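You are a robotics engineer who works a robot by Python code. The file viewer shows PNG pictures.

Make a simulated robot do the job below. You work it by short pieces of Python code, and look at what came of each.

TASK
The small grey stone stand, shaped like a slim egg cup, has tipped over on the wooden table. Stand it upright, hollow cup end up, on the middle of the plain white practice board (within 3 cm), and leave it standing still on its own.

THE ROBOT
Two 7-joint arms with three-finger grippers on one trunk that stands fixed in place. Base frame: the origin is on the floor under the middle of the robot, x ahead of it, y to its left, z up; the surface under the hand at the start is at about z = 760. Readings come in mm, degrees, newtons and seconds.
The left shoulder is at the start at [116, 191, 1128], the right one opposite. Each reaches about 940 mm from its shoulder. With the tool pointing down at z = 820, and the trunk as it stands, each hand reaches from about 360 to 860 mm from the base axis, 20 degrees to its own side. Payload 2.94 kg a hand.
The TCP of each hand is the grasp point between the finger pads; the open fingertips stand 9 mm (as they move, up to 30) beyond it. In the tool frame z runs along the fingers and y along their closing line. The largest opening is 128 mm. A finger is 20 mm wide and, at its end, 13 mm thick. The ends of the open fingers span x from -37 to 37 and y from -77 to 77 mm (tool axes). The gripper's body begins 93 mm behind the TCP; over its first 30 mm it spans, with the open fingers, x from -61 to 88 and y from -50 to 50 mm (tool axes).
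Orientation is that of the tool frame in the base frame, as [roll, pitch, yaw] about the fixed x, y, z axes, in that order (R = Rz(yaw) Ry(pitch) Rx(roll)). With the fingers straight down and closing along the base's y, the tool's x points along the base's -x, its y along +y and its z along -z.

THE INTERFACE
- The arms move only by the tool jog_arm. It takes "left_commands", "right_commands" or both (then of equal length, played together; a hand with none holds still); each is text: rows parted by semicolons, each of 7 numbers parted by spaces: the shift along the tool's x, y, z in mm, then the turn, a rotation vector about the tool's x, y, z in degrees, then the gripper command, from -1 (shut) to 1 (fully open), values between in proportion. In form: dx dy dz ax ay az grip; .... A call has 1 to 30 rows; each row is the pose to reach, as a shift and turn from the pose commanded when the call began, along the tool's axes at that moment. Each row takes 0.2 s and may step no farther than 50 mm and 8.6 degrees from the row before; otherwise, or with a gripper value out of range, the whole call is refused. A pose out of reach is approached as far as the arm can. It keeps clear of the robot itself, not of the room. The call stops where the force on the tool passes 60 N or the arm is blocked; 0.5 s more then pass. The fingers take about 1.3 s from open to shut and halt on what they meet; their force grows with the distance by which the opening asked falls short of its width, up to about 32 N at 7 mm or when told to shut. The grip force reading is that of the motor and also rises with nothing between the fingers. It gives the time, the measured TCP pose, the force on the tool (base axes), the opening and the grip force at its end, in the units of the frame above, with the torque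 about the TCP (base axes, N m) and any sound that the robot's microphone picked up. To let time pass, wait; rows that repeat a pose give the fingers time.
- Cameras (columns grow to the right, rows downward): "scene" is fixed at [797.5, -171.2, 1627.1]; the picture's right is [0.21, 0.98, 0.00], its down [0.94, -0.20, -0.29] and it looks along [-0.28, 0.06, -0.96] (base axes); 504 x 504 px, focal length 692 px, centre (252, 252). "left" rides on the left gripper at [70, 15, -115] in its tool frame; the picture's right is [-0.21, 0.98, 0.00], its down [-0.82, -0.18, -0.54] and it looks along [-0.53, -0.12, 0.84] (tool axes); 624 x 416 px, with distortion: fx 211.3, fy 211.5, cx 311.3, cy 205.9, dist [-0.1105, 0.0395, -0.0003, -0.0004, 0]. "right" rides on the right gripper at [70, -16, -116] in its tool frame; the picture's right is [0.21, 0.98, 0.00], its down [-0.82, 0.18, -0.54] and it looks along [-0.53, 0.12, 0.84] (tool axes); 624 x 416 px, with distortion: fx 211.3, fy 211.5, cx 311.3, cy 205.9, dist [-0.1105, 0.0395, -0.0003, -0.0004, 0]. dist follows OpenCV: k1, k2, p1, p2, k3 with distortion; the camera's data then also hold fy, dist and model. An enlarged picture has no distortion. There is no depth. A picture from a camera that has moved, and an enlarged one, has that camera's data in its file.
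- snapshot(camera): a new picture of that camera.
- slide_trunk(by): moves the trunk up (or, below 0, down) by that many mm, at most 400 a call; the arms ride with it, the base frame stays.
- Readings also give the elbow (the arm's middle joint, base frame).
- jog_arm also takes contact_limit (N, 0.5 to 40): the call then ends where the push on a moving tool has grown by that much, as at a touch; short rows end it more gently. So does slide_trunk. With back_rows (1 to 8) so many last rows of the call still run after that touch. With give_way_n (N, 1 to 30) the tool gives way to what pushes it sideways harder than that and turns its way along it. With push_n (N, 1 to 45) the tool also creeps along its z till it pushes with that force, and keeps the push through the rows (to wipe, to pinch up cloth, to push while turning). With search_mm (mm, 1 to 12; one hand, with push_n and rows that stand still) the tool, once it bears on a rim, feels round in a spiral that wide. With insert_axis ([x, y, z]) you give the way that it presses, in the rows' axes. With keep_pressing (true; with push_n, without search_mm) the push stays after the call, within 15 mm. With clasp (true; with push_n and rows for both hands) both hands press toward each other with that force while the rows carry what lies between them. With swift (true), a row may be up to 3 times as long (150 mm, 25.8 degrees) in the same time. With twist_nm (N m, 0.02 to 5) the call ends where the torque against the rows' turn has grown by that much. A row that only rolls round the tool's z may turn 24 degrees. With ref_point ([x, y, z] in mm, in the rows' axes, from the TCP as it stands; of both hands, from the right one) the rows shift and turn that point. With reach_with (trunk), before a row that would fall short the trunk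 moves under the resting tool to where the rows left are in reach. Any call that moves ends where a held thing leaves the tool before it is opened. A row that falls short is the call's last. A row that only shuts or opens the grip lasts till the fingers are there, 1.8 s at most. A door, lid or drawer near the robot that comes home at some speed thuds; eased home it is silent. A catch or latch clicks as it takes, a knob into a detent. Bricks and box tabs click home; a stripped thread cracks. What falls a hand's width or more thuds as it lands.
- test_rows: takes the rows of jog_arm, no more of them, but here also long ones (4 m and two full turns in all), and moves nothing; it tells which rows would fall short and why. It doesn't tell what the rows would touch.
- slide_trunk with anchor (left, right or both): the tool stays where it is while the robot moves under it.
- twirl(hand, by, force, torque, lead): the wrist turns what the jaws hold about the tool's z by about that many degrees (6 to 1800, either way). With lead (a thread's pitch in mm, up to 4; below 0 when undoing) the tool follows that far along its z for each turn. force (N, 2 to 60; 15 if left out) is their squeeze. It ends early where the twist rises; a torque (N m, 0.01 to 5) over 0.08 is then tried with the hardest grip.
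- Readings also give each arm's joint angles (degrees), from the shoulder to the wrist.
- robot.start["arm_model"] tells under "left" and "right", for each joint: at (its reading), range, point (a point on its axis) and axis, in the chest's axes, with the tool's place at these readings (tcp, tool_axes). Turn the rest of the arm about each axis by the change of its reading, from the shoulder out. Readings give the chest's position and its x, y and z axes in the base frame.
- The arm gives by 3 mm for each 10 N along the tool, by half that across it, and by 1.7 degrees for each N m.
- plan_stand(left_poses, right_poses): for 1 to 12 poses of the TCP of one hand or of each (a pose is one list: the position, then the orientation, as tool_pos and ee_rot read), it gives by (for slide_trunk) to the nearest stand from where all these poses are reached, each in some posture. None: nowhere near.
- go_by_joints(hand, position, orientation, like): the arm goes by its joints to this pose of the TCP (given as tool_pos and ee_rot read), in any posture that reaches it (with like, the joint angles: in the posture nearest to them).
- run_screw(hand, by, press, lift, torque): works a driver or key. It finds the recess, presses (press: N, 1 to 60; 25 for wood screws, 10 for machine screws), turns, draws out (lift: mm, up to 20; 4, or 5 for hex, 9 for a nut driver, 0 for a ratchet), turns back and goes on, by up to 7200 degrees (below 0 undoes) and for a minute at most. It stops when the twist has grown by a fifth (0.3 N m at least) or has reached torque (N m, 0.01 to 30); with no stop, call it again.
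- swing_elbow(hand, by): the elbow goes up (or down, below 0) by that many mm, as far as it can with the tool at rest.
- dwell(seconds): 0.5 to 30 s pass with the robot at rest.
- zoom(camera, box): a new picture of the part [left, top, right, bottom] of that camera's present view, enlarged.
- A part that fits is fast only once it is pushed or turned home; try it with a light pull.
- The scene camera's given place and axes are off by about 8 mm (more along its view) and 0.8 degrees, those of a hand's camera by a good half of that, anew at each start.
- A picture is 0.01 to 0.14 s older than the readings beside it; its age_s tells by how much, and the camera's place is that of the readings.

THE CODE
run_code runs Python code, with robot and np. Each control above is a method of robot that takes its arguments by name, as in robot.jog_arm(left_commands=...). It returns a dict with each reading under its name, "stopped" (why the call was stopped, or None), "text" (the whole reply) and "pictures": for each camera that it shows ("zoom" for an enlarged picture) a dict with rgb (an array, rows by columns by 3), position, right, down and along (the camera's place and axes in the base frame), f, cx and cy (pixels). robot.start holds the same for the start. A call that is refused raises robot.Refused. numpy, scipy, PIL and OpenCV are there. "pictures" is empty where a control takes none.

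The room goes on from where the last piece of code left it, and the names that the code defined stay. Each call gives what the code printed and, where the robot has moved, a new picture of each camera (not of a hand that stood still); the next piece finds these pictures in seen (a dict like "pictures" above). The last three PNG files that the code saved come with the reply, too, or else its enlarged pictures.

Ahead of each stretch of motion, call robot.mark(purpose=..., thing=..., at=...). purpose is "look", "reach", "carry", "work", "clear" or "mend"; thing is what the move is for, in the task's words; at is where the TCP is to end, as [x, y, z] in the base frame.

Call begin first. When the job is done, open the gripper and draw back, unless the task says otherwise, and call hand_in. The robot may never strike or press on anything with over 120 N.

Request:
begin()

```text
The code runs in /workdir/runs/start0.
clock: 0.0
left_tool_pos: [610.6, 111.1, 1010.3]
left_ee_rot: [-180.0, 0.0, -180.0]
left_wrist_force: [0.1, -0.2, 0.0]
left_moment: [-0.02, 0.0, -0.01]
left_opening: 127.9
left_grasp_force: 0.1
left_joint angles: [104.4, 56.0, -41.7, 96.3, 86.7, -115.2, 61.4]
left_elbow: [435.3, 366.6, 1104.0]
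right_tool_pos: [423.2, -242.1, 1037.5]
right_ee_rot: [-179.9, 0.1, -180.0]
right_wrist_force: [-0.3, -0.2, -0.1]
right_moment: [-0.02, -0.01, 0.01]
right_opening: 127.9
right_grasp_force: 0.1
right_joint angles: [79.3, 86.7, -12.9, 130.2, -69.4, 113.0, -111.7]
right_elbow: [284.6, -516.3, 1132.2]
trunk travel left (down, up): [-334.0, 213.0]
chest position: [66.8, -0.0, 1128.4]
chest axes: [[0.8399, -0.0002, -0.5427], [0.0002, 1.0, 0.0], [0.5427, -0.0001, 0.8399]]
at 0 s; pictures: scene, right, left
```

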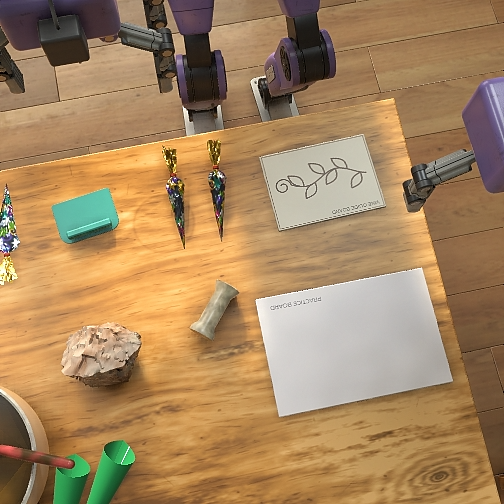

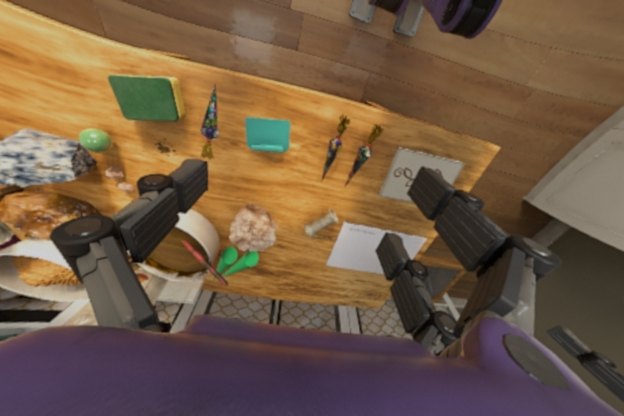

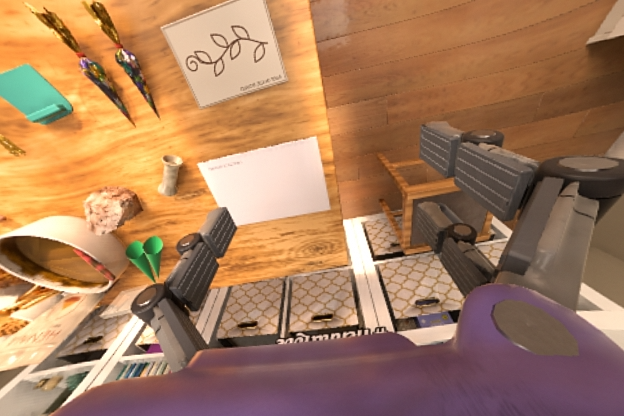

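```python
from PIL import Image
import json
print(robot.start.keys())
print(robot.start["arm_model"])
for k,p in robot.start["pictures"].items():
    print(k,{a:b for a,b in p.items() if a!='rgb'})
z1=robot.zoom(camera="scene",box=[172,267,256,351])
z2=robot.zoom(camera="left",box=[135,140,205,210])
z3=robot.zoom(camera="right",box=[287,190,357,260])
for i,z in enumerate([z1,z2,z3]):
    p=z["pictures"]["zoom"]
    print(z["text"])
    print({a:b for a,b in p.items() if a!='rgb'},p['rgb'].shape)
    Image.fromarray(p['rgb']).save(f"z{i}.png")
```

```text
dict_keys(['stopped', 'text', 'clock', 'left_tool_pos', 'left_ee_rot', 'left_wrist_force', 'left_moment', 'left_opening', 'left_grasp_force', 'left_joint angles', 'left_elbow', 'right_tool_pos', 'right_ee_rot', 'right_wrist_force', 'right_moment', 'right_opening', 'right_grasp_force', 'right_joint angles', 'right_elbow', 'trunk travel left (down, up)', 'chest position', 'chest axes', 'pictures', 'arm_model'])
{'left': {'at': [104.39, 55.99, -41.66, 96.31, 86.69, -115.17, 61.37], 'range': [[-66.0, 170.0], [-23.0, 147.0], [-147.0, 147.0], [2.0, 144.0], [-164.0, 164.0], [-115.0, 115.0], [-172.0, 172.0]], 'point': [[20.0, 125.6, 0.0], [40.9, 190.6, 25.7], [123.3, 249.7, 66.1], [322.5, 364.6, 180.4], [361.0, 293.5, 257.8], [391.6, 112.0, 393.2], [421.4, 112.0, 347.0]], 'axis': [[0.0, -0.9553, -0.2955], [-0.2485, -0.2863, 0.9254], [-0.7549, -0.5415, -0.3702], [0.6187, -0.4003, -0.676], [-0.1335, 0.7944, -0.5926], [-0.7372, -0.4793, -0.4763], [-0.5427, 0.0, 0.8399]], 'slides': [False, False, False, False, False, False, False], 'tcp': [520.7, 112.0, 193.3], 'tool_axes': [[-0.8399, -0.0001, -0.5427], [-0.0001, 1.0, 0.0], [0.5427, 0.0, -0.8399]]}, 'right': {'at': [79.33, 86.69, -12.94, 130.24, -69.45, 113.02, -111.68], 'range': [[-66.0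, 170.0], [-23.0, 147.0], [-147.0, 147.0], [2.0, 144.0], [-164.0, 164.0], [-115.0, 115.0], [-172.0, 172.0]], 'point': [[20.0, -125.6, 0.0], [41.2, -193.4, 16.8], [78.8, -293.2, 40.2], [178.6, -515.3, 121.7], [202.4, -438.1, 199.3], [219.0, -242.8, 316.7], [248.9, -242.8, 270.5]], 'axis': [[0.0, -0.9553, 0.2955], [-0.1851, -0.2904, -0.9388], [0.3442, -0.914, 0.2149], [-0.8557, -0.2112, 0.4725], [0.0726, 0.8549, 0.5136], [-0.7802, 0.3695, -0.5048], [0.5434, 0.0007, -0.8395]], 'slides': [False, False, False, False, False, False, False], 'tcp': [348.3, -242.6, 116.9], 'tool_axes': [[-0.8395, 0.0002, -0.5434], [-0.0002, 1.0, 0.0007], [0.5434, 0.0007, -0.8395]]}}
scene {'position': array([ 797.5, -171.2, 1627.1]), 'right': array([0.2129, 0.9771, 0.    ]), 'down': array([ 0.9358, -0.2039, -0.2875]), 'along': array([-0.2809,  0.0612, -0.9578]), 'f': 692.4, 'cx': 252.0, 'cy': 252.0, 'age_s': 0.082}
right {'position': array([ 353.2, -257.4, 1155.4]), 'right': array([-0.2145,  0.9767,  0.0012]), 'down': array([0.8218, 0.1799, 0.5406]), 'along': array([ 0.5278,  0.1169, -0.8413]), 'f': 211.3, 'cx': 311.3, 'cy': 205.9, 'fy': 211.5, 'dist': array([-0.1105,  0.0395, -0.0003, -0.0004,  0.    ]), 'model': 'radial', 'age_s': 0.024}
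left {'position': array([ 539.2,  126.1, 1124.4]), 'right': array([0.2145, 0.9767, 0.001 ]), 'down': array([ 0.8219, -0.181 ,  0.5401]), 'along': array([ 0.5277, -0.115 , -0.8416]), 'f': 211.3, 'cx': 311.3, 'cy': 205.9, 'fy': 211.5, 'dist': array([-0.1105,  0.0395, -0.0003, -0.0004,  0.    ]), 'model': 'radial', 'age_s': 0.022}
6.00 times; it has an f, cx and cy of its own
{'position': array([ 797.5, -171.2, 1627.1]), 'right': array([0.2129, 0.9771, 0.    ]), 'down': array([ 0.9358, -0.2039, -0.2875]), 'along': array([-0.2809,  0.0612, -0.9578]), 'f': 4154.2, 'cx': 480.0, 'cy': -90.0, 'age_s': 0.082} (504, 504, 3)
5.53 times; it has an f, cx and cy of its own
{'position': array([ 539.2,  126.1, 1124.4]), 'right': array([0.2145, 0.9767, 0.001 ]), 'down': array([ 0.8219, -0.181 ,  0.5401]), 'along': array([ 0.5277, -0.115 , -0.8416]), 'f': 1167.6, 'cx': 1135.4, 'cy': 389.2, 'age_s': 0.022} (414, 624, 3)
5.85 times; it has an f, cx and cy of its own
{'position': array([ 353.2, -257.4, 1155.4]), 'right': array([-0.2145,  0.9767,  0.0012]), 'down': array([0.8218, 0.1799, 0.5406]), 'along': array([ 0.5278,  0.1169, -0.8413]), 'f': 1236.5, 'cx': 247.9, 'cy': 93.6, 'age_s': 0.024} (414, 624, 3)
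at 0 s; pictures: z0.png, z1.png, z2.png
```

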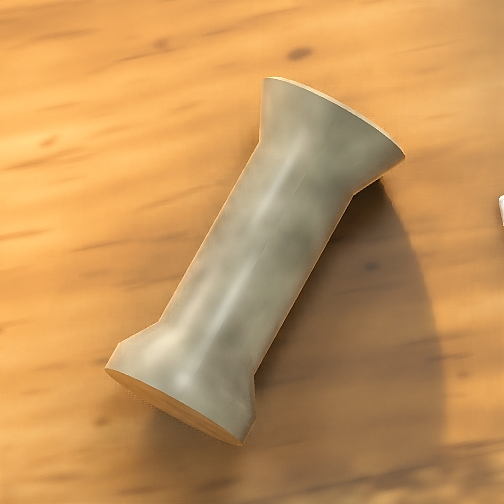

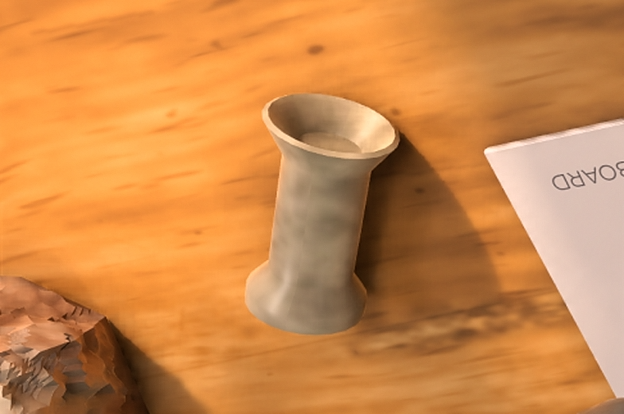

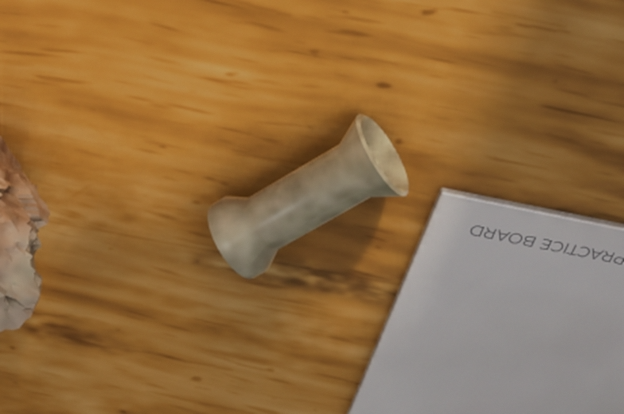

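```python
import cv2
from scipy.spatial.transform import Rotation as Rot
def ray(p,u,v):
    if 'dist' in p and p.get('dist') is not None:
        K=np.array([[p['f'],0,p['cx']],[0,p.get('fy',p['f']),p['cy']],[0,0,1]])
        xy=cv2.undistortPointsIter(np.array([[[u,v]]],float),K,np.array(p['dist']),None,None,(3,100,1e-9))[0,0]
    else:
        xy=[(u-p['cx'])/p['f'],(v-p['cy'])/p['f']]
    d=xy[0]*p['right']+xy[1]*p['down']+p['along']
    return np.array(p['position'],float),d/np.linalg.norm(d)
def proj(p,X):
    X=np.atleast_2d(X)-p['position']
    c=np.stack([X@p['right'],X@p['down'],X@p['along']],1)
    if 'dist' in p and p.get('dist') is not None:
        K=np.array([[p['f'],0,p['cx']],[0,p.get('fy',p['f']),p['cy']],[0,0,1]])
        return cv2.projectPoints(c,np.zeros(3),np.zeros(3),K,np.array(p['dist']))[0][:,0]
    return np.stack([c[:,0]/c[:,2]*p['f']+p['cx'],c[:,1]/c[:,2]*p['f']+p['cy']],1)
def tri(rs):
    A=np.zeros((3,3));b=np.zeros(3)
    for o,d in rs:
        M=np.eye(3)-np.outer(d,d);A+=M;b+=M@o
    X=np.linalg.solve(A,b)
    return X,[round(float(np.linalg.norm(np.cross(X-o,d))),1) for o,d in rs]
def onz(r,z):
    o,d=r;return o+d*(z-o[2])/d[2]
np.set_printoptions(precision=2,suppress=True)
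S,L,R=[z["pictures"]["zoom"] for z in (z1,z2,z3)]
P=robot.start["pictures"]
print('cup',tri([ray(S,335,116),ray(L,331,126),ray(R,383,155)]), tri([ray(L,331,126),ray(R,383,155)]))
print('foot',tri([ray(S,173,408),ray(L,305,302),ray(R,236,241)]))
print('knot',tri([ray(S,299,54),ray(L,316,49),ray(R,384,86)]),tri([ray(L,316,49),ray(R,384,86)]))
print('corner',tri([ray(S,499,198),ray(L,485,150),ray(R,442,188)]),tri([ray(L,485,150),ray(R,442,188)]))
sc=[(256,299),(422,268),(453,381),(279,416)]
lc=[(197,163),(317,137),(330,210),None]
for s,l in zip(sc,lc):
    print(onz(ray(P['scene'],*s),762), tri([ray(P['scene'],*s),ray(P['left'],*l)]) if l else None)
zs=[robot.zoom(camera="scene",box=[240,230,470,460]),robot.zoom(camera="left",box=[180,115,350,245]),robot.zoom(camera="right",box=[300,195,440,290])]
for i,z in enumerate(zs):
    Image.fromarray(z["pictures"]["zoom"]['rgb']).save(f"z{i}.png")
```

```text
cup (array([ 599.74, -149.98,  782.24]), [13.8, 12.8, 3.0]) (array([ 610.51, -147.66,  771.11]), [0.0, 0.0])
foot (array([ 652.48, -194.44,  781.57]), [13.8, 13.3, 2.5])
knot (array([ 580.4 , -153.89,  764.84]), [14.0, 12.6, 3.2]) (array([ 590.38, -151.17,  753.82]), [0.2, 0.2])
corner (array([ 620.61, -118.47,  766.71]), [14.2, 13.4, 3.0]) (array([ 632.2 , -115.17,  754.75]), [0.0, 0.0])
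[ 606.17 -124.28  762.  ] (array([ 617.72, -117.46,  764.06]), [12.9, 12.9])
[611.82  94.66 762.  ] (array([621.59, 104.42, 770.4 ]), [14.6, 14.6])
[759.22  91.28 762.  ] (array([765.72, 100.28, 777.45]), [14.4, 14.4])
[ 754.54 -128.19  762.  ] None
at 0 s; pictures: z0.png, z1.png, z2.png
```

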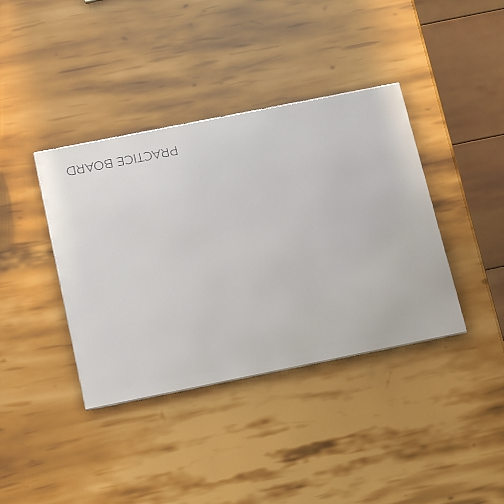

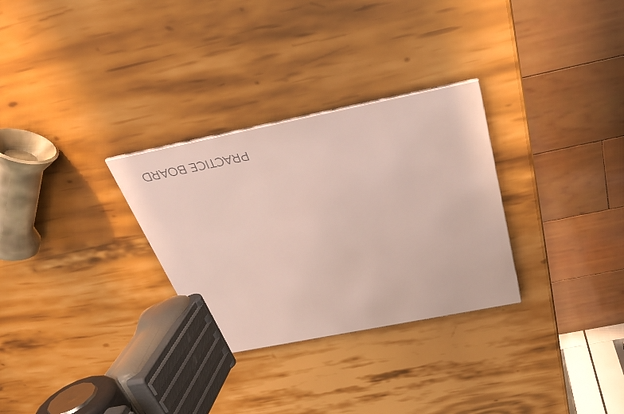

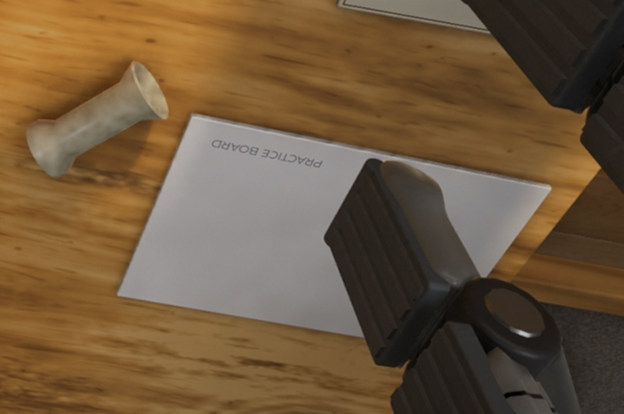

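```python
zf=[robot.zoom(camera="left",box=[390,100,624,320]),robot.zoom(camera="left",box=[110,190,290,370]),robot.zoom(camera="scene",box=[0,0,200,200])]
for i,z in enumerate(zf):
    Image.fromarray(z["pictures"]["zoom"]['rgb']).save(f"z{i}.png")
```

```text
at 0 s; pictures: z0.png, z1.png, z2.png
```

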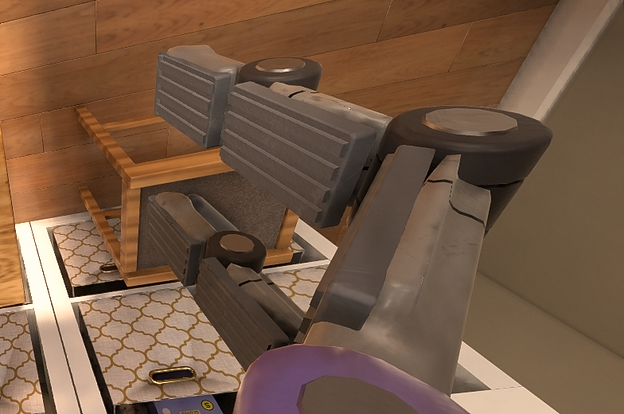

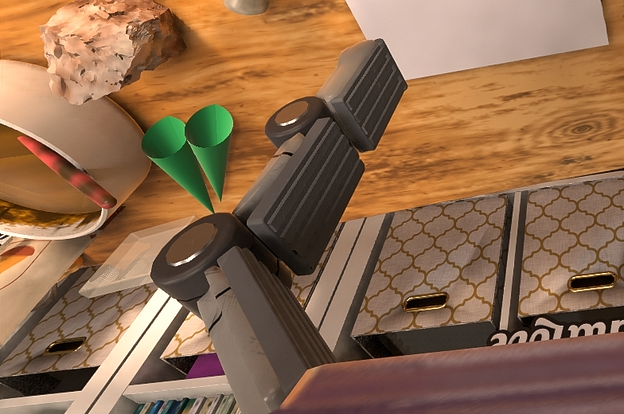

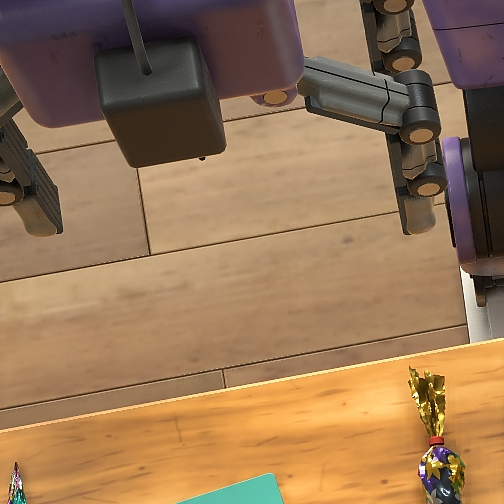

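```python
def ortho(p,z,x0=380,x1=900,y0=-450,y1=180,res=1.0):
    xs=np.arange(x0,x1,res);ys=np.arange(y0,y1,res)
    X,Y=np.meshgrid(xs,ys,indexing='ij')
    uv=proj(p,np.stack([X.ravel(),Y.ravel(),np.full(X.size,z)],1)).astype(np.float32)
    return cv2.remap(p['rgb'],uv[:,0].reshape(X.shape),uv[:,1].reshape(X.shape),cv2.INTER_CUBIC)
ims=[ortho(P[k],756) for k in ('scene','left','right')]
Image.fromarray(np.hstack(ims)).save('o.png')
zz=robot.zoom(camera="scene",box=[354,70,504,220])
Image.fromarray(zz["pictures"]["zoom"]['rgb']).save("z3.png")
```

```text
at 0 s; pictures: o.png, z3.png
```

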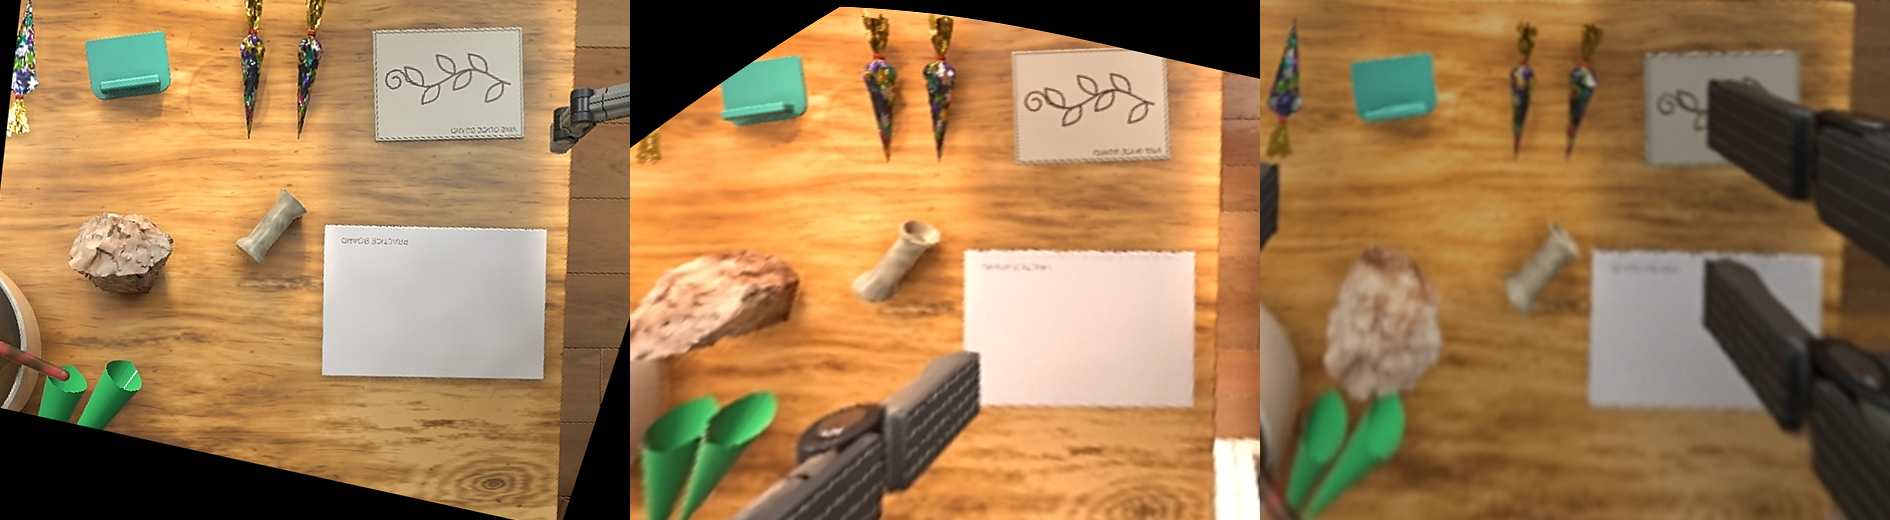

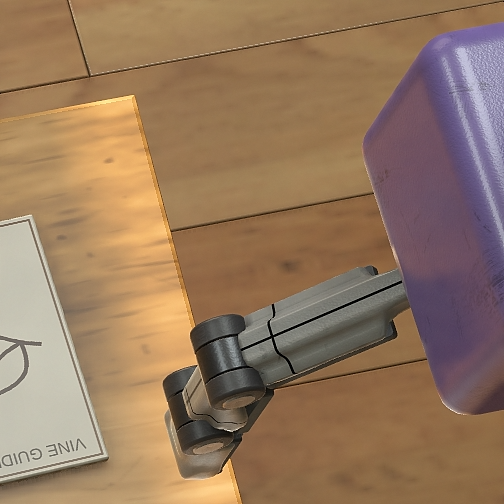

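```python
def Rof(rpy): return Rot.from_euler('xyz',rpy,degrees=True).as_matrix()
st=robot.start
pL=np.array(st['left_tool_pos']);RL=Rof(st['left_ee_rot'])
pR=np.array(st['right_tool_pos']);RR=Rof(st['right_ee_rot'])
def intool(r,p,Rm,ax,val):
    o=Rm.T@(r[0]-p);d=Rm.T@r[1];return o+d*(val-o[ax])/d[ax]
F0=zf[0]['pictures']['zoom'];F1=zf[1]['pictures']['zoom']
print('near finger pad');
for uv in [(159,54),(154,116),(215,76),(206,148)]: print(intool(ray(F0,*uv),pL,RL,1,64))
print('near finger mid pad');
for uv in [(232,87),(220,157),(353,138),(322,226)]: print(intool(ray(F0,*uv),pL,RL,1,64))
print('far finger pad');
for uv in [(148,198),(147,234),(189,246),(185,285)]: print(intool(ray(F0,*uv),pL,RL,1,64))
print('thumb')
for uv in [(381,39),(408,85),(345,98),(373,150)]: print(intool(ray(F1,*uv),pL,RL,1,-64))
# hi-res mosaics
def ortho_hi(cam,pic,z,x0,x1,y0,y1,res,tile):
    xs=np.arange(x0,x1,res);ys=np.arange(y0,y1,res)
    X,Y=np.meshgrid(xs,ys,indexing='ij')
    out=np.zeros(X.shape+(3,),np.uint8)
    n=int(tile/res);H,W=pic['rgb'].shape[:2]
    for i in range(0,len(xs),n):
        for j in range(0,len(ys),n):
            Xs=X[i:i+n,j:j+n];Ys=Y[i:i+n,j:j+n]
            Q=np.stack([Xs.ravel(),Ys.ravel(),np.full(Xs.size,z)],1)
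            uv=proj(pic,Q);lo=np.clip(uv.min(0)-6,0,[W,H]);hi=np.clip(uv.max(0)+6,0,[W,H])
            if (hi-lo).min()<20: continue
            zp=robot.zoom(camera=cam,box=[int(lo[0]),int(lo[1]),int(hi[0]),int(hi[1])])['pictures']['zoom']
            uv=proj(zp,Q).astype(np.float32)
            out[i:i+n,j:j+n]=cv2.remap(zp['rgb'],uv[:,0].reshape(Xs.shape),uv[:,1].reshape(Xs.shape),cv2.INTER_LINEAR)
    return out
O={k:ortho_hi(k,P[k],757,400,880,-340,140,0.5,160) for k in P}
Image.fromarray(np.hstack([O['scene'],O['left']])).save('o.png')
```

```text
near finger pad
[39.28 64.   -8.19]
[21.09 64.   -7.79]
[ 39.95  64.   -34.12]
[ 23.15  64.   -34.89]
near finger mid pad
[ 39.29  64.   -40.1 ]
[ 23.48  64.   -40.32]
[ 39.78  64.   -66.76]
[ 24.54  64.   -67.22]
far finger pad
[-9.02 64.   -7.58]
[-24.18  64.    -8.72]
[ -8.11  64.   -34.16]
[-22.87  64.   -35.11]
thumb
[  3.71 -64.    13.64]
[-17.89 -64.    15.22]
[  3.29 -64.   -16.26]
[-16.07 -64.   -18.04]
at 0 s; pictures: o.png
```

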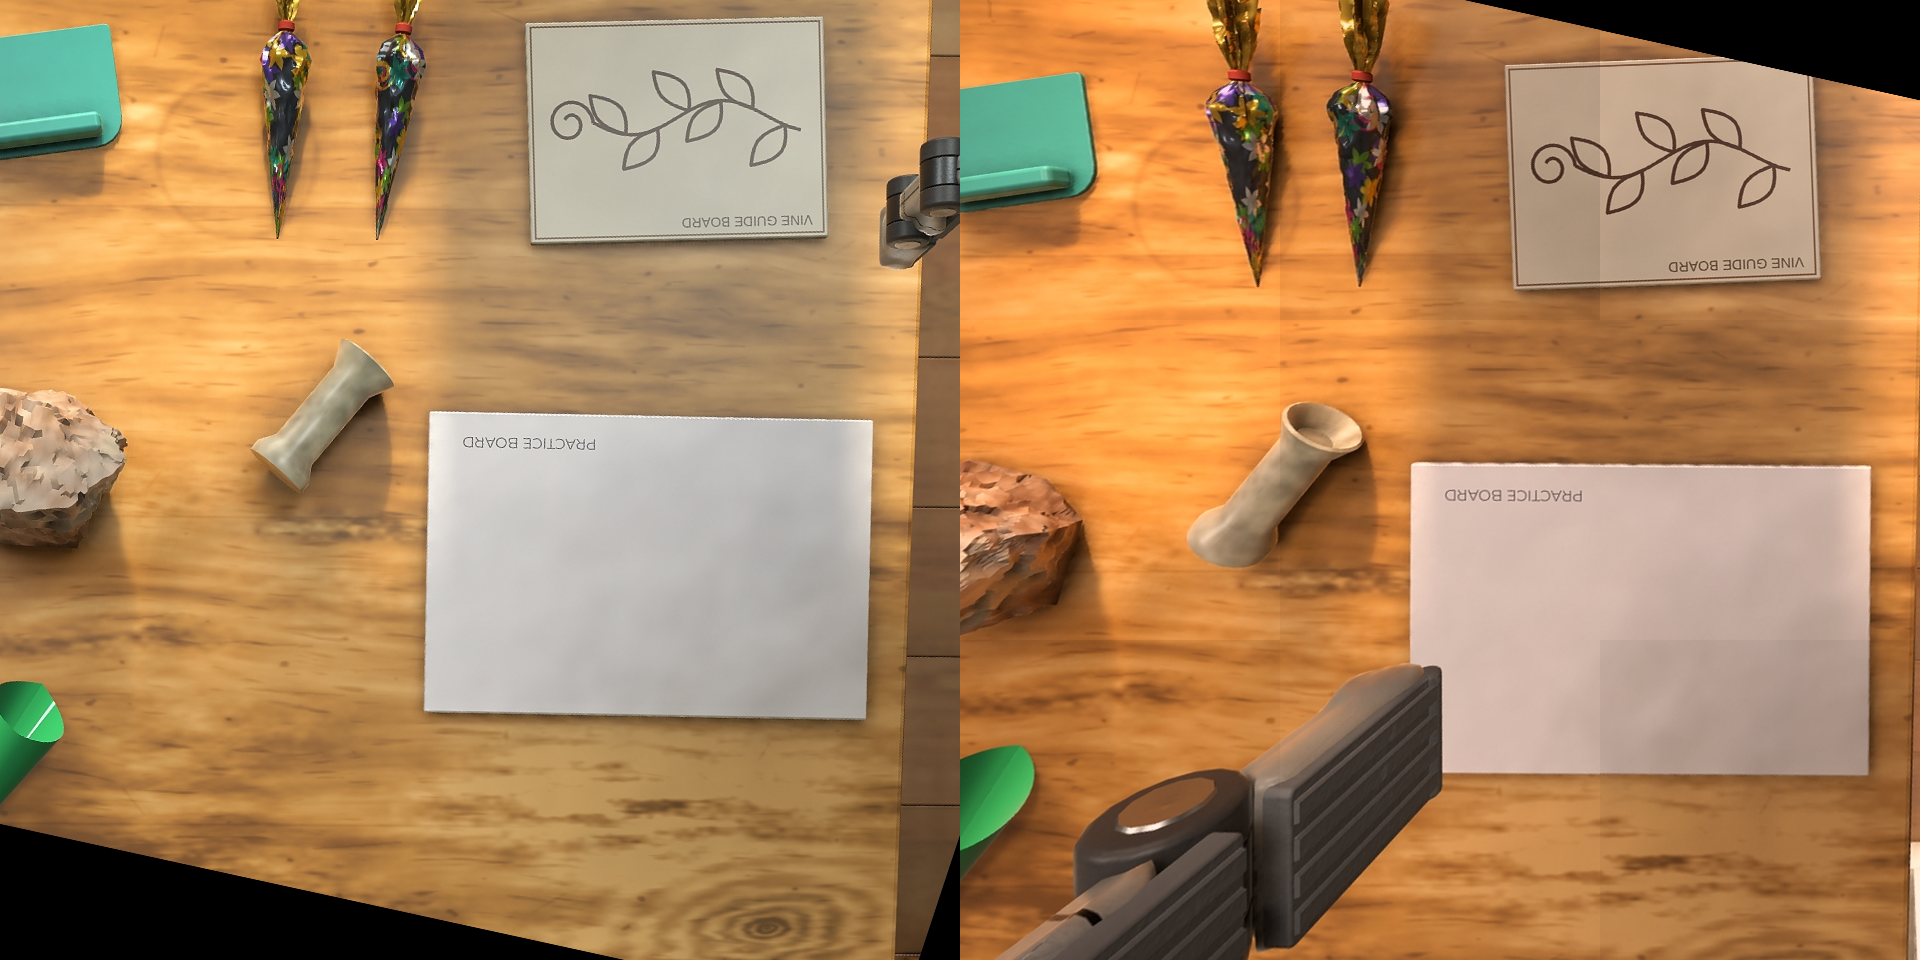

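```python
zg=[robot.zoom(camera="left",box=[405,112,480,184]),robot.zoom(camera="left",box=[395,192,470,260]),robot.zoom(camera="left",box=[180,198,255,268])]
for i,z in enumerate(zg):
    im=z["pictures"]["zoom"]['rgb'].astype(float)/255
    Image.fromarray((im**0.6*255).astype(np.uint8)).resize((1248,828),Image.BICUBIC).save(f"z{i}.png")
    print(im.shape)
```

```text
(414, 624, 3)
(414, 624, 3)
(414, 624, 3)
at 0 s; pictures: z0.png, z1.png, z2.png
```

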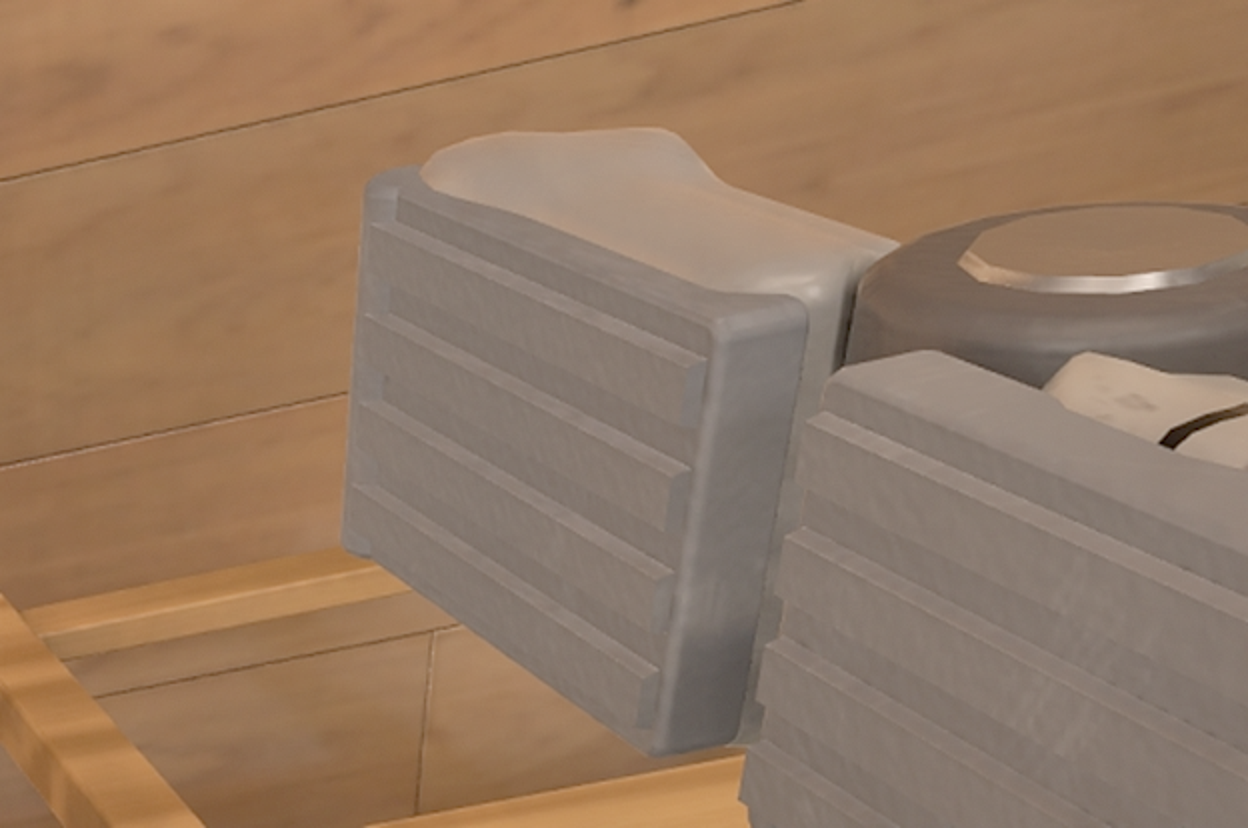

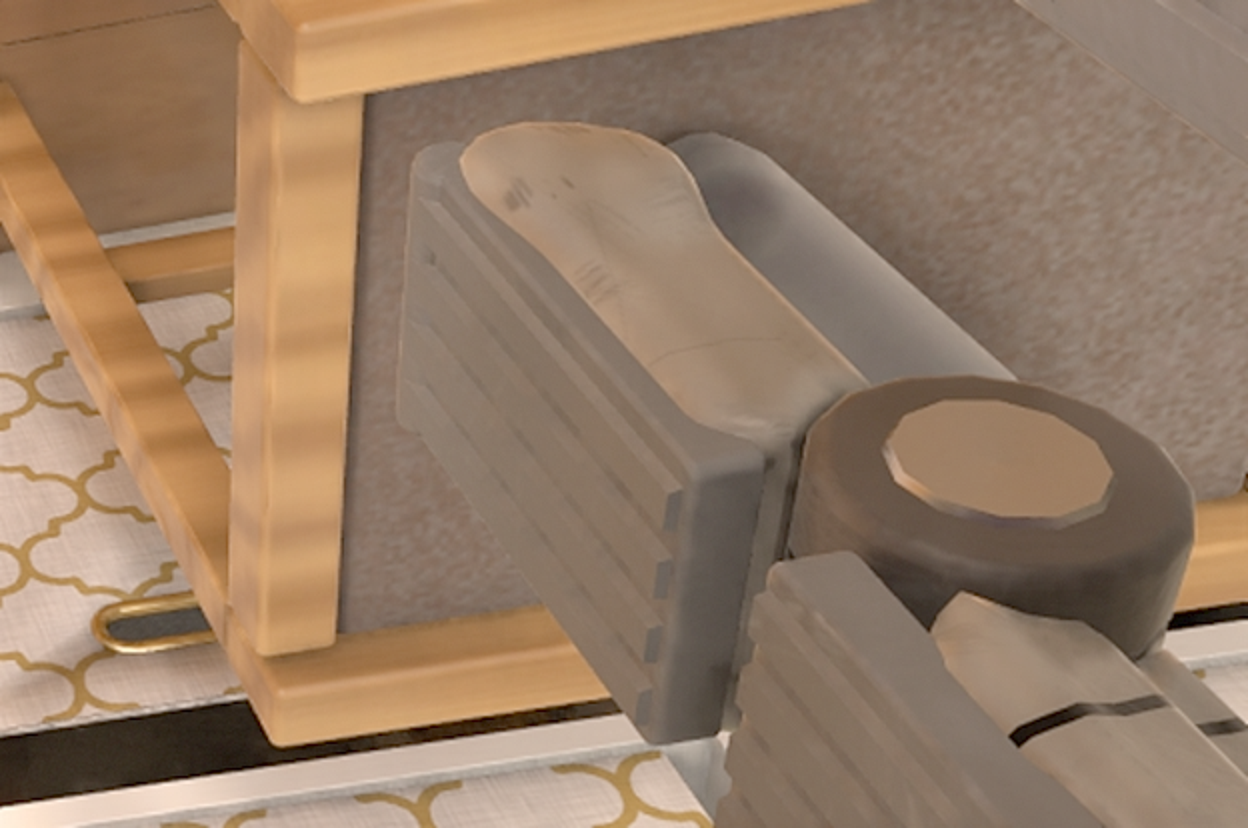

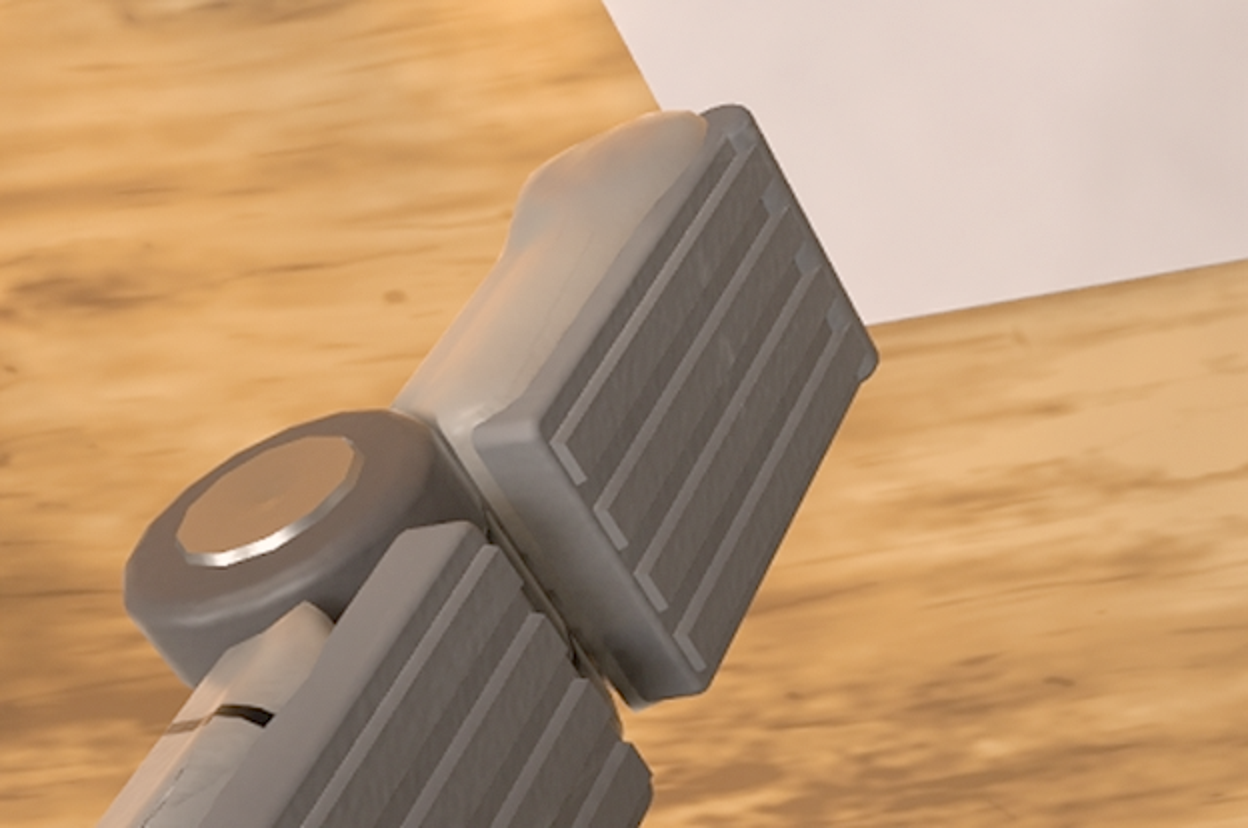

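```python
from scipy.optimize import least_squares
G=[z['pictures']['zoom'] for z in zg]
# corners: tip+x, tip-x, root+x, root-x
obsL=[[(365,181),(342,549),(716,325),(654,756)],[(413,156),(396,420),(694,466),(645,741)],[(748,111),(880,362),(538,423),(707,692)]]
def nrm(p,u,v): return np.array([(u-p['cx'])/p['f'],(v-p['cy'])/p['f']])
def camR(p): return np.stack([p['right'],p['down'],p['along']],1)
def fing_res(x,obs,G,pT,RT,xc,yc):
    dt,dr,ln,w,yo,zt=x[:3],x[3:6],x[6],x[7],x[8],x[9]
    out=[]
    for g,o,x0,y0 in zip(G,obs,xc,yc):
        C=RT.T@(g['position']-pT)+dt;Rc=Rot.from_rotvec(dr,degrees=True).as_matrix()@RT.T@camR(g)
        y=np.sign(y0)*(64+yo)
        for X,uv in zip([(x0+w,y,zt),(x0-w,y,zt),(x0+w,y,zt-ln),(x0-w,y,zt-ln)],o):
            c=Rc.T@(np.array(X)-C)
            out+=list((c[:2]/c[2]-nrm(g,uv[0]/2,uv[1]/2))*g['f']/2)
    return np.array(out+list(dt/4)+list(dr/0.5)+[(w-9.7)/0.5,(yo-0.3)/0.7,(zt-9)/0.7])
s=least_squares(fing_res,[0,0,0,0,0,0,30,10,0,9],args=(obsL,G,pL,RL,[27,-27,0],[1,1,-1]))
print(s.x,s.fun, np.sqrt(np.diag(np.linalg.inv(s.jac.T@s.jac))))
print(RL.T@(P['left']['position']-pL),RR.T@(P['right']['position']-pR))
zh=[robot.zoom(camera="right",box=[395,155,470,227]),robot.zoom(camera="right",box=[360,222,435,290]),robot.zoom(camera="right",box=[150,150,225,220])]
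for i,z in enumerate(zh):
    im=z["pictures"]["zoom"]['rgb'].astype(float)/255
    Image.fromarray((im**0.6*255).astype(np.uint8)).resize((1248,828),Image.BICUBIC).save(f"z{i}.png")
```

```text
[ 0.39 -8.48  1.28 -0.89  0.86 -0.31 29.45  9.78  0.96  8.96] [ 1.04  1.17  0.7  -1.31 -0.85 -0.49 -1.54  0.08  1.06 -0.33  0.94 -2.08
 -1.14  0.47  0.55  2.35 -1.12 -1.27 -2.03 -0.86  1.26 -0.22  1.36  1.85
  0.1  -2.12  0.32 -1.78  1.71 -0.62  0.15  0.94 -0.06] [0.36 0.57 0.88 0.17 0.19 0.12 0.22 0.07 0.22 0.69]
[  71.4   15.  -114.1] [  69.79  -15.51 -118.  ]
at 0 s; pictures: z0.png, z1.png, z2.png
```

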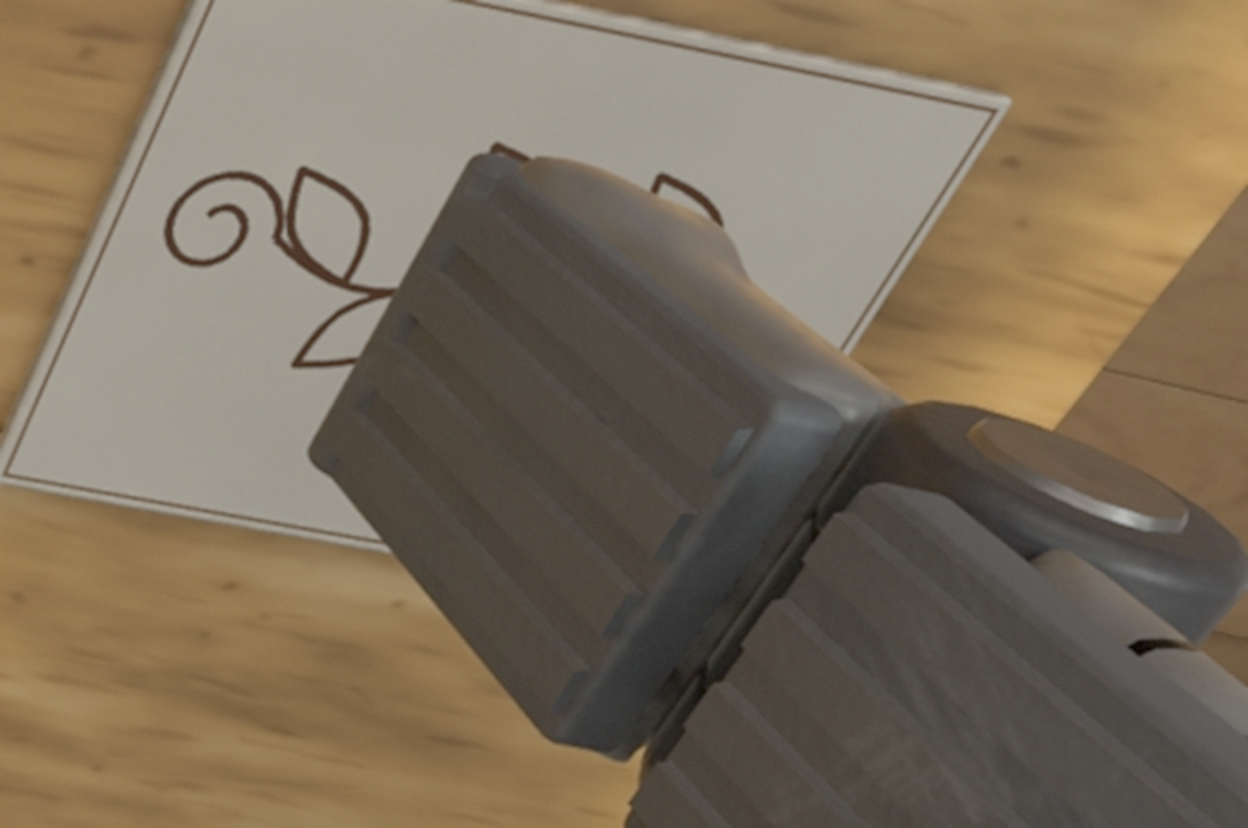

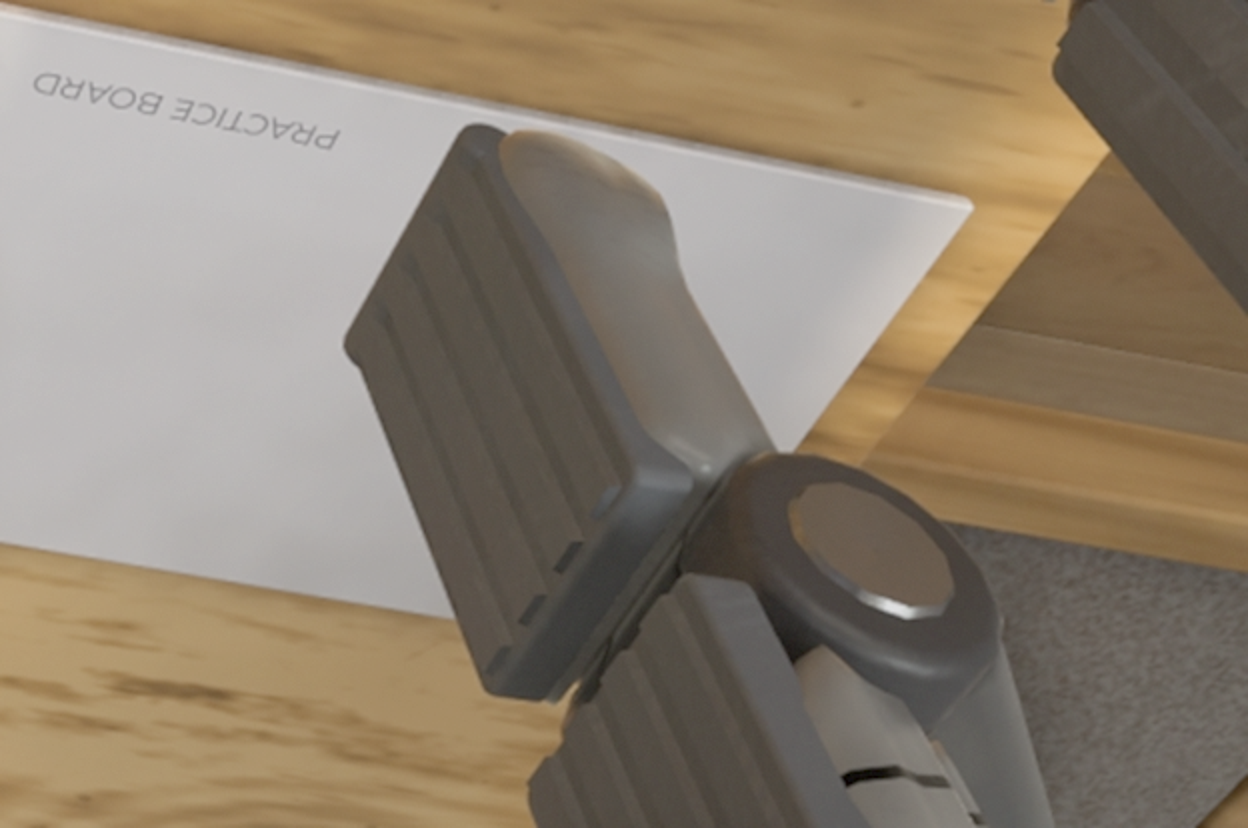

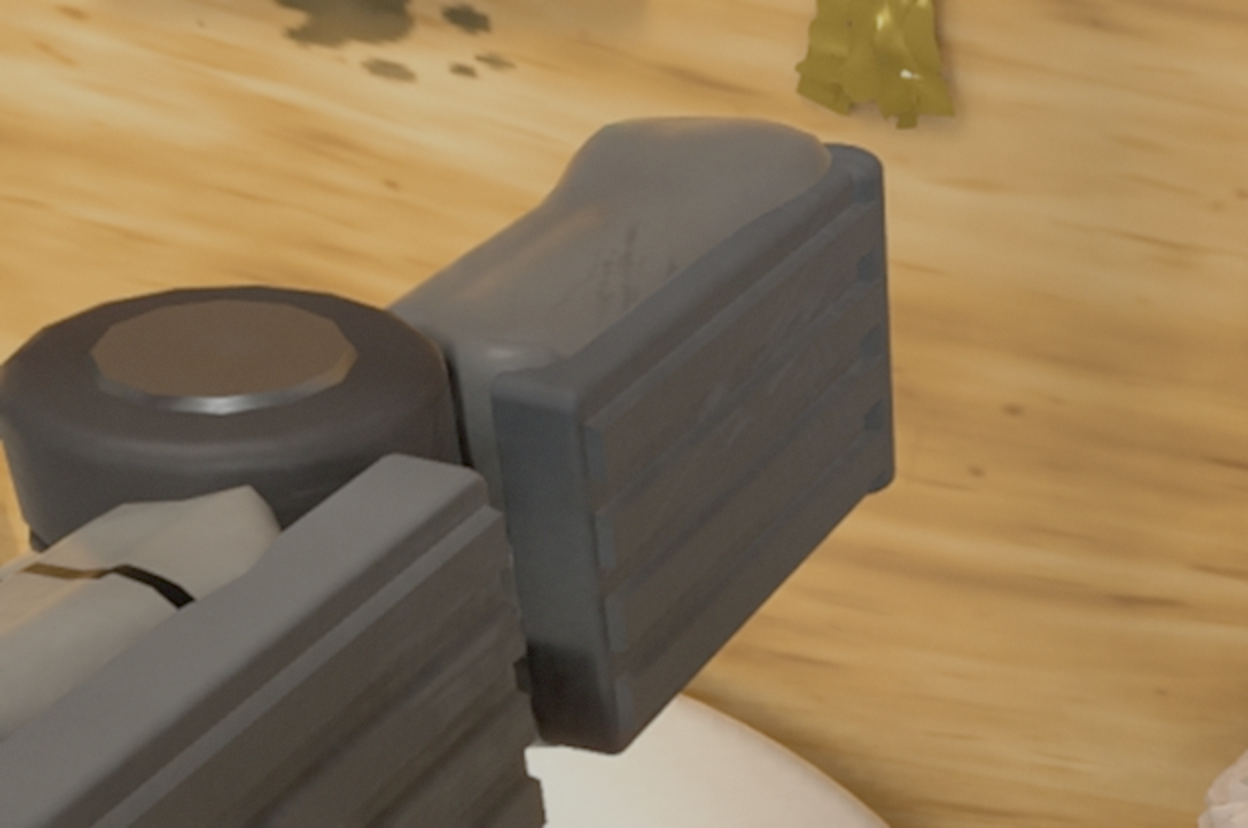

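```python
H_=[z['pictures']['zoom'] for z in zh]
obsR=[[(474,158),(308,457),(778,398),(550,739)],[(462,128),(343,346),(634,479),(486,692)],[(882,160),(895,478),(578,393),(620,751)]]
s2=least_squares(fing_res,[0,0,0,0,0,0,30,10,0,9],args=(obsR,H_,pR,RR,[27,-27,0],[1,1,-1]))
print(s2.x,s2.fun)
def hp(im,s=1.2):
    g=np.log(cv2.cvtColor(im,cv2.COLOR_RGB2GRAY).astype(np.float32)+10)
    return cv2.GaussianBlur(g,(0,0),s)-cv2.GaussianBlur(g,(0,0),7)
def wood(im):
    h=cv2.cvtColor(im,cv2.COLOR_RGB2HSV);return (h[...,0]>8)&(h[...,0]<24)&(h[...,1]>90)&(h[...,2]>70)
Hh={k:hp(O[k]) for k in O};Wd={k:wood(O[k]) for k in O}
def match(A,B,i,j,di,dj,r=28,sr=22):
    T=A[i-r:i+r+1,j-r:j+r+1];i0=i+di-r-sr;j0=j+dj-r-sr
    if i0<0 or j0<0: return None
    Wn=B[i0:i0+2*(r+sr)+1,j0:j0+2*(r+sr)+1]
    if Wn.shape!=(2*(r+sr)+1,)*2: return None
    c=cv2.matchTemplate(Wn,T,cv2.TM_CCOEFF_NORMED);a,b=np.unravel_index(c.argmax(),c.shape)
    if c[a,b]<0.75 or min(a,b)==0 or max(a,b)==2*sr: return None
    fa=0.5*(c[a-1,b]-c[a+1,b])/(c[a-1,b]-2*c[a,b]+c[a+1,b]);fb=0.5*(c[a,b-1]-c[a,b+1])/(c[a,b-1]-2*c[a,b]+c[a,b+1])
    return i0+r+a+fa,j0+r+b+fb
def o2w(i,j): return np.array([400+i*.5,-340+j*.5,757])
M=[]
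for i in range(60,900,40):
    for j in range(60,900,40):
        if Wd['left'][i-34:i+34,j-34:j+34].mean()<0.99: continue
        for k,(di,dj) in (('scene',(-50,-22)),('right',(0,-8))):
            m=match(Hh['left'],Hh[k],i,j,di,dj)
            if m: M.append(('left',o2w(i,j),k,o2w(*m)))
print(len(M),sum(m[2]=='right' for m in M))
RT={'left':RL,'right':RR,'scene':np.eye(3)}
def corr_ray(k,c,X):
    o=P[k]['position'];d=X-o;d/=np.linalg.norm(d)
    return o+RT[k]@c[:3],Rot.from_rotvec(RT[k]@c[3:6],degrees=True).apply(d)
def ba(x):
    c={'left':x[:6],'right':x[6:12],'scene':x[12:18]};zt=x[22]
    r=list(fing_res(np.r_[c['left'],x[18:22]],obsL,G,pL,RL,[27,-27,0],[1,1,-1])/1.0)+list(fing_res(np.r_[c['right'],x[18:22]],obsR,H_,pR,RR,[27,-27,0],[1,1,-1]))
    r+=list(c['scene'][:3]/np.array([8,8,14]))+list(c['scene'][3:]/0.8)
    for a,Xa,b,Xb in M:
        r+=list((onz(corr_ray(a,c[a],Xa),zt)-onz(corr_ray(b,c[b],Xb),zt))[:2]/0.4)
    return np.array(r)
sb=least_squares(ba,np.r_[s.x[:6],s2.x[:6],np.zeros(6),s.x[6:],757],loss='soft_l1',f_scale=2)
print(sb.x,np.sqrt(np.diag(np.linalg.inv(sb.jac.T@sb.jac))));print(sb.fun[:78],np.median(abs(sb.fun[78:])))
```

```text
[-2.42  1.78  5.43  0.04  0.48 -1.05 29.47  9.72  0.97  8.83] [-0.04 -0.45  0.63 -1.38 -1.64  0.35 -1.   -0.26  1.41  0.47  1.67 -0.72
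  0.19 -0.36 -0.45  2.91 -1.3  -1.41 -2.09 -2.22  1.91  0.52  1.    1.93
 -0.6   0.44  1.36  0.07  0.95 -2.11  0.04  0.95 -0.24]
259 128
[  1.85  -5.65   3.18  -0.13  -0.07   0.35  -0.65   1.95   6.92  -0.07
  -0.45  -0.77   3.98   1.19  11.09   0.76  -1.13   0.24  29.2    9.76
   0.82   8.89 760.25] [0.21 0.12 0.61 0.02 0.03 0.03 0.21 0.14 0.62 0.03 0.03 0.03 1.58 1.63
 0.85 0.1  0.1  0.04 0.2  0.08 0.2  0.49 0.64]
[ 1.58 -1.39  1.48 -2.8  -1.92  0.23 -2.45  1.56  2.37 -1.19  2.5  -3.21
 -1.71  1.89  0.29  2.91 -1.78  0.24 -1.55 -0.56  0.39  2.73  1.74  2.81
  0.46 -1.41  0.79 -0.25 -0.14  0.71  0.13  0.75 -0.15  1.37 -2.07  1.3
 -2.58 -1.25  0.58 -1.48 -0.16  1.84 -1.69  1.93 -3.21 -0.42 -2.18 -1.15
  0.29 -2.31 -0.31 -1.99 -1.15  1.76  3.98  2.31  4.58 -0.16  0.49  1.73
 -0.13 -0.91 -1.54  0.13  0.75 -0.15  0.5   0.15  0.79  0.95 -1.42  0.3
 -0.47  0.68 -0.85 -0.49 -0.95 -1.14] 0.31587317307453233
at 0 s; pictures: none, as the robot has not moved
```

```python
CAL={'left':sb.x[:6],'right':sb.x[6:12],'scene':sb.x[12:18]}
def fix(p,k,Rt=None):
    Rt=RT[k] if Rt is None else Rt
    c=CAL[k];q=dict(p);Q=Rot.from_rotvec(Rt@c[3:6],degrees=True)
    q['position']=p['position']+Rt@c[:3]
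    for a in('right','down','along'): q[a]=Q.apply(p[a])
    return q
Sf,Lf,Rf=fix(S,'scene'),fix(L,'left'),fix(R,'right')
print('cup',tri([ray(Sf,335,116),ray(Lf,331,126),ray(Rf,383,155)]))
print('knot',tri([ray(Sf,299,54),ray(Lf,316,49),ray(Rf,384,86)]))
print('corner',tri([ray(Sf,499,198),ray(Lf,485,152),ray(Rf,443,191)]))
pairs=[((264,78),(405,155)),((259,143),(353,196)),((159,321),(254,375)),((119,343),(256,419)),((105,369),(242,446))]
cs=[]
for a,b in pairs:
    A=onz(ray(Sf,*a),777);B=onz(ray(Sf,*b),777);cs.append((A+B)/2);print((A+B)/2,np.linalg.norm(A-B))
cs=np.array(cs);ax=cs[0]-cs[-1];print(np.linalg.norm(cs-cs[-1],axis=1));ax/=np.linalg.norm(ax);print(ax,np.degrees(np.arctan2(ax[1],ax[0])))
B0,B1,B2=[fix(z['pictures']['zoom'],k) for z,k in zip(zs,('scene','left','right'))]
bc=[tri([ray(B0,34,152),ray(B1,106,160),ray(B2,192,116)]),tri([ray(B0,399,83),ray(B1,478,80),ray(B2,551,187)]),tri([ray(B0,466,331),ray(B1,521,302)]),tri([ray(B0,85,408),ray(B2,117,295)])]
for b in bc: print(b)
BC=np.mean([b[0] for b in bc],0);print(BC)
print('edge',onz(ray(B1,511,0),760),onz(ray(B1,559,413),760))
print('rock',onz(ray(fix(P['scene'],'scene'),143,343),790),onz(ray(fix(P['scene'],'scene'),130,380),780))
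```

```text
cup (array([ 605.21, -144.87,  777.66]), [0.4, 0.2, 0.3])
knot (array([ 585.97, -148.78,  760.22]), [0.1, 0.2, 0.2])
corner (array([ 626.7 , -113.06,  763.02]), [0.1, 0.3, 0.4])
[ 605.04 -144.63  777.  ] 34.375859898809864
[ 615.08 -152.81  777.  ] 23.01160474491494
[ 648.16 -180.67  777.  ] 23.016476404326756
[ 654.15 -185.88  777.  ] 32.919266951560274
[ 659.   -189.79  777.  ] 32.963996699967694
[70.36 57.41 14.17  6.23  0.  ]
[-0.77  0.64  0.  ] 140.07482969237176
(array([ 626.51, -112.79,  763.31]), [0.5, 0.4, 0.4])
(array([629.82, 109.98, 762.38]), [0.4, 0.6, 0.4])
(array([779.02, 107.45, 764.52]), [0.4, 0.4])
(array([ 775.33, -115.4 ,  764.43]), [0.0, 0.0])
[702.67  -2.69 763.66]
edge [594.86 134.99 760.  ] [889.78 118.5  760.  ]
rock [ 656.34 -260.64  790.  ] [ 696.02 -284.75  780.  ]
at 0 s; pictures: none, as the robot has not moved
```

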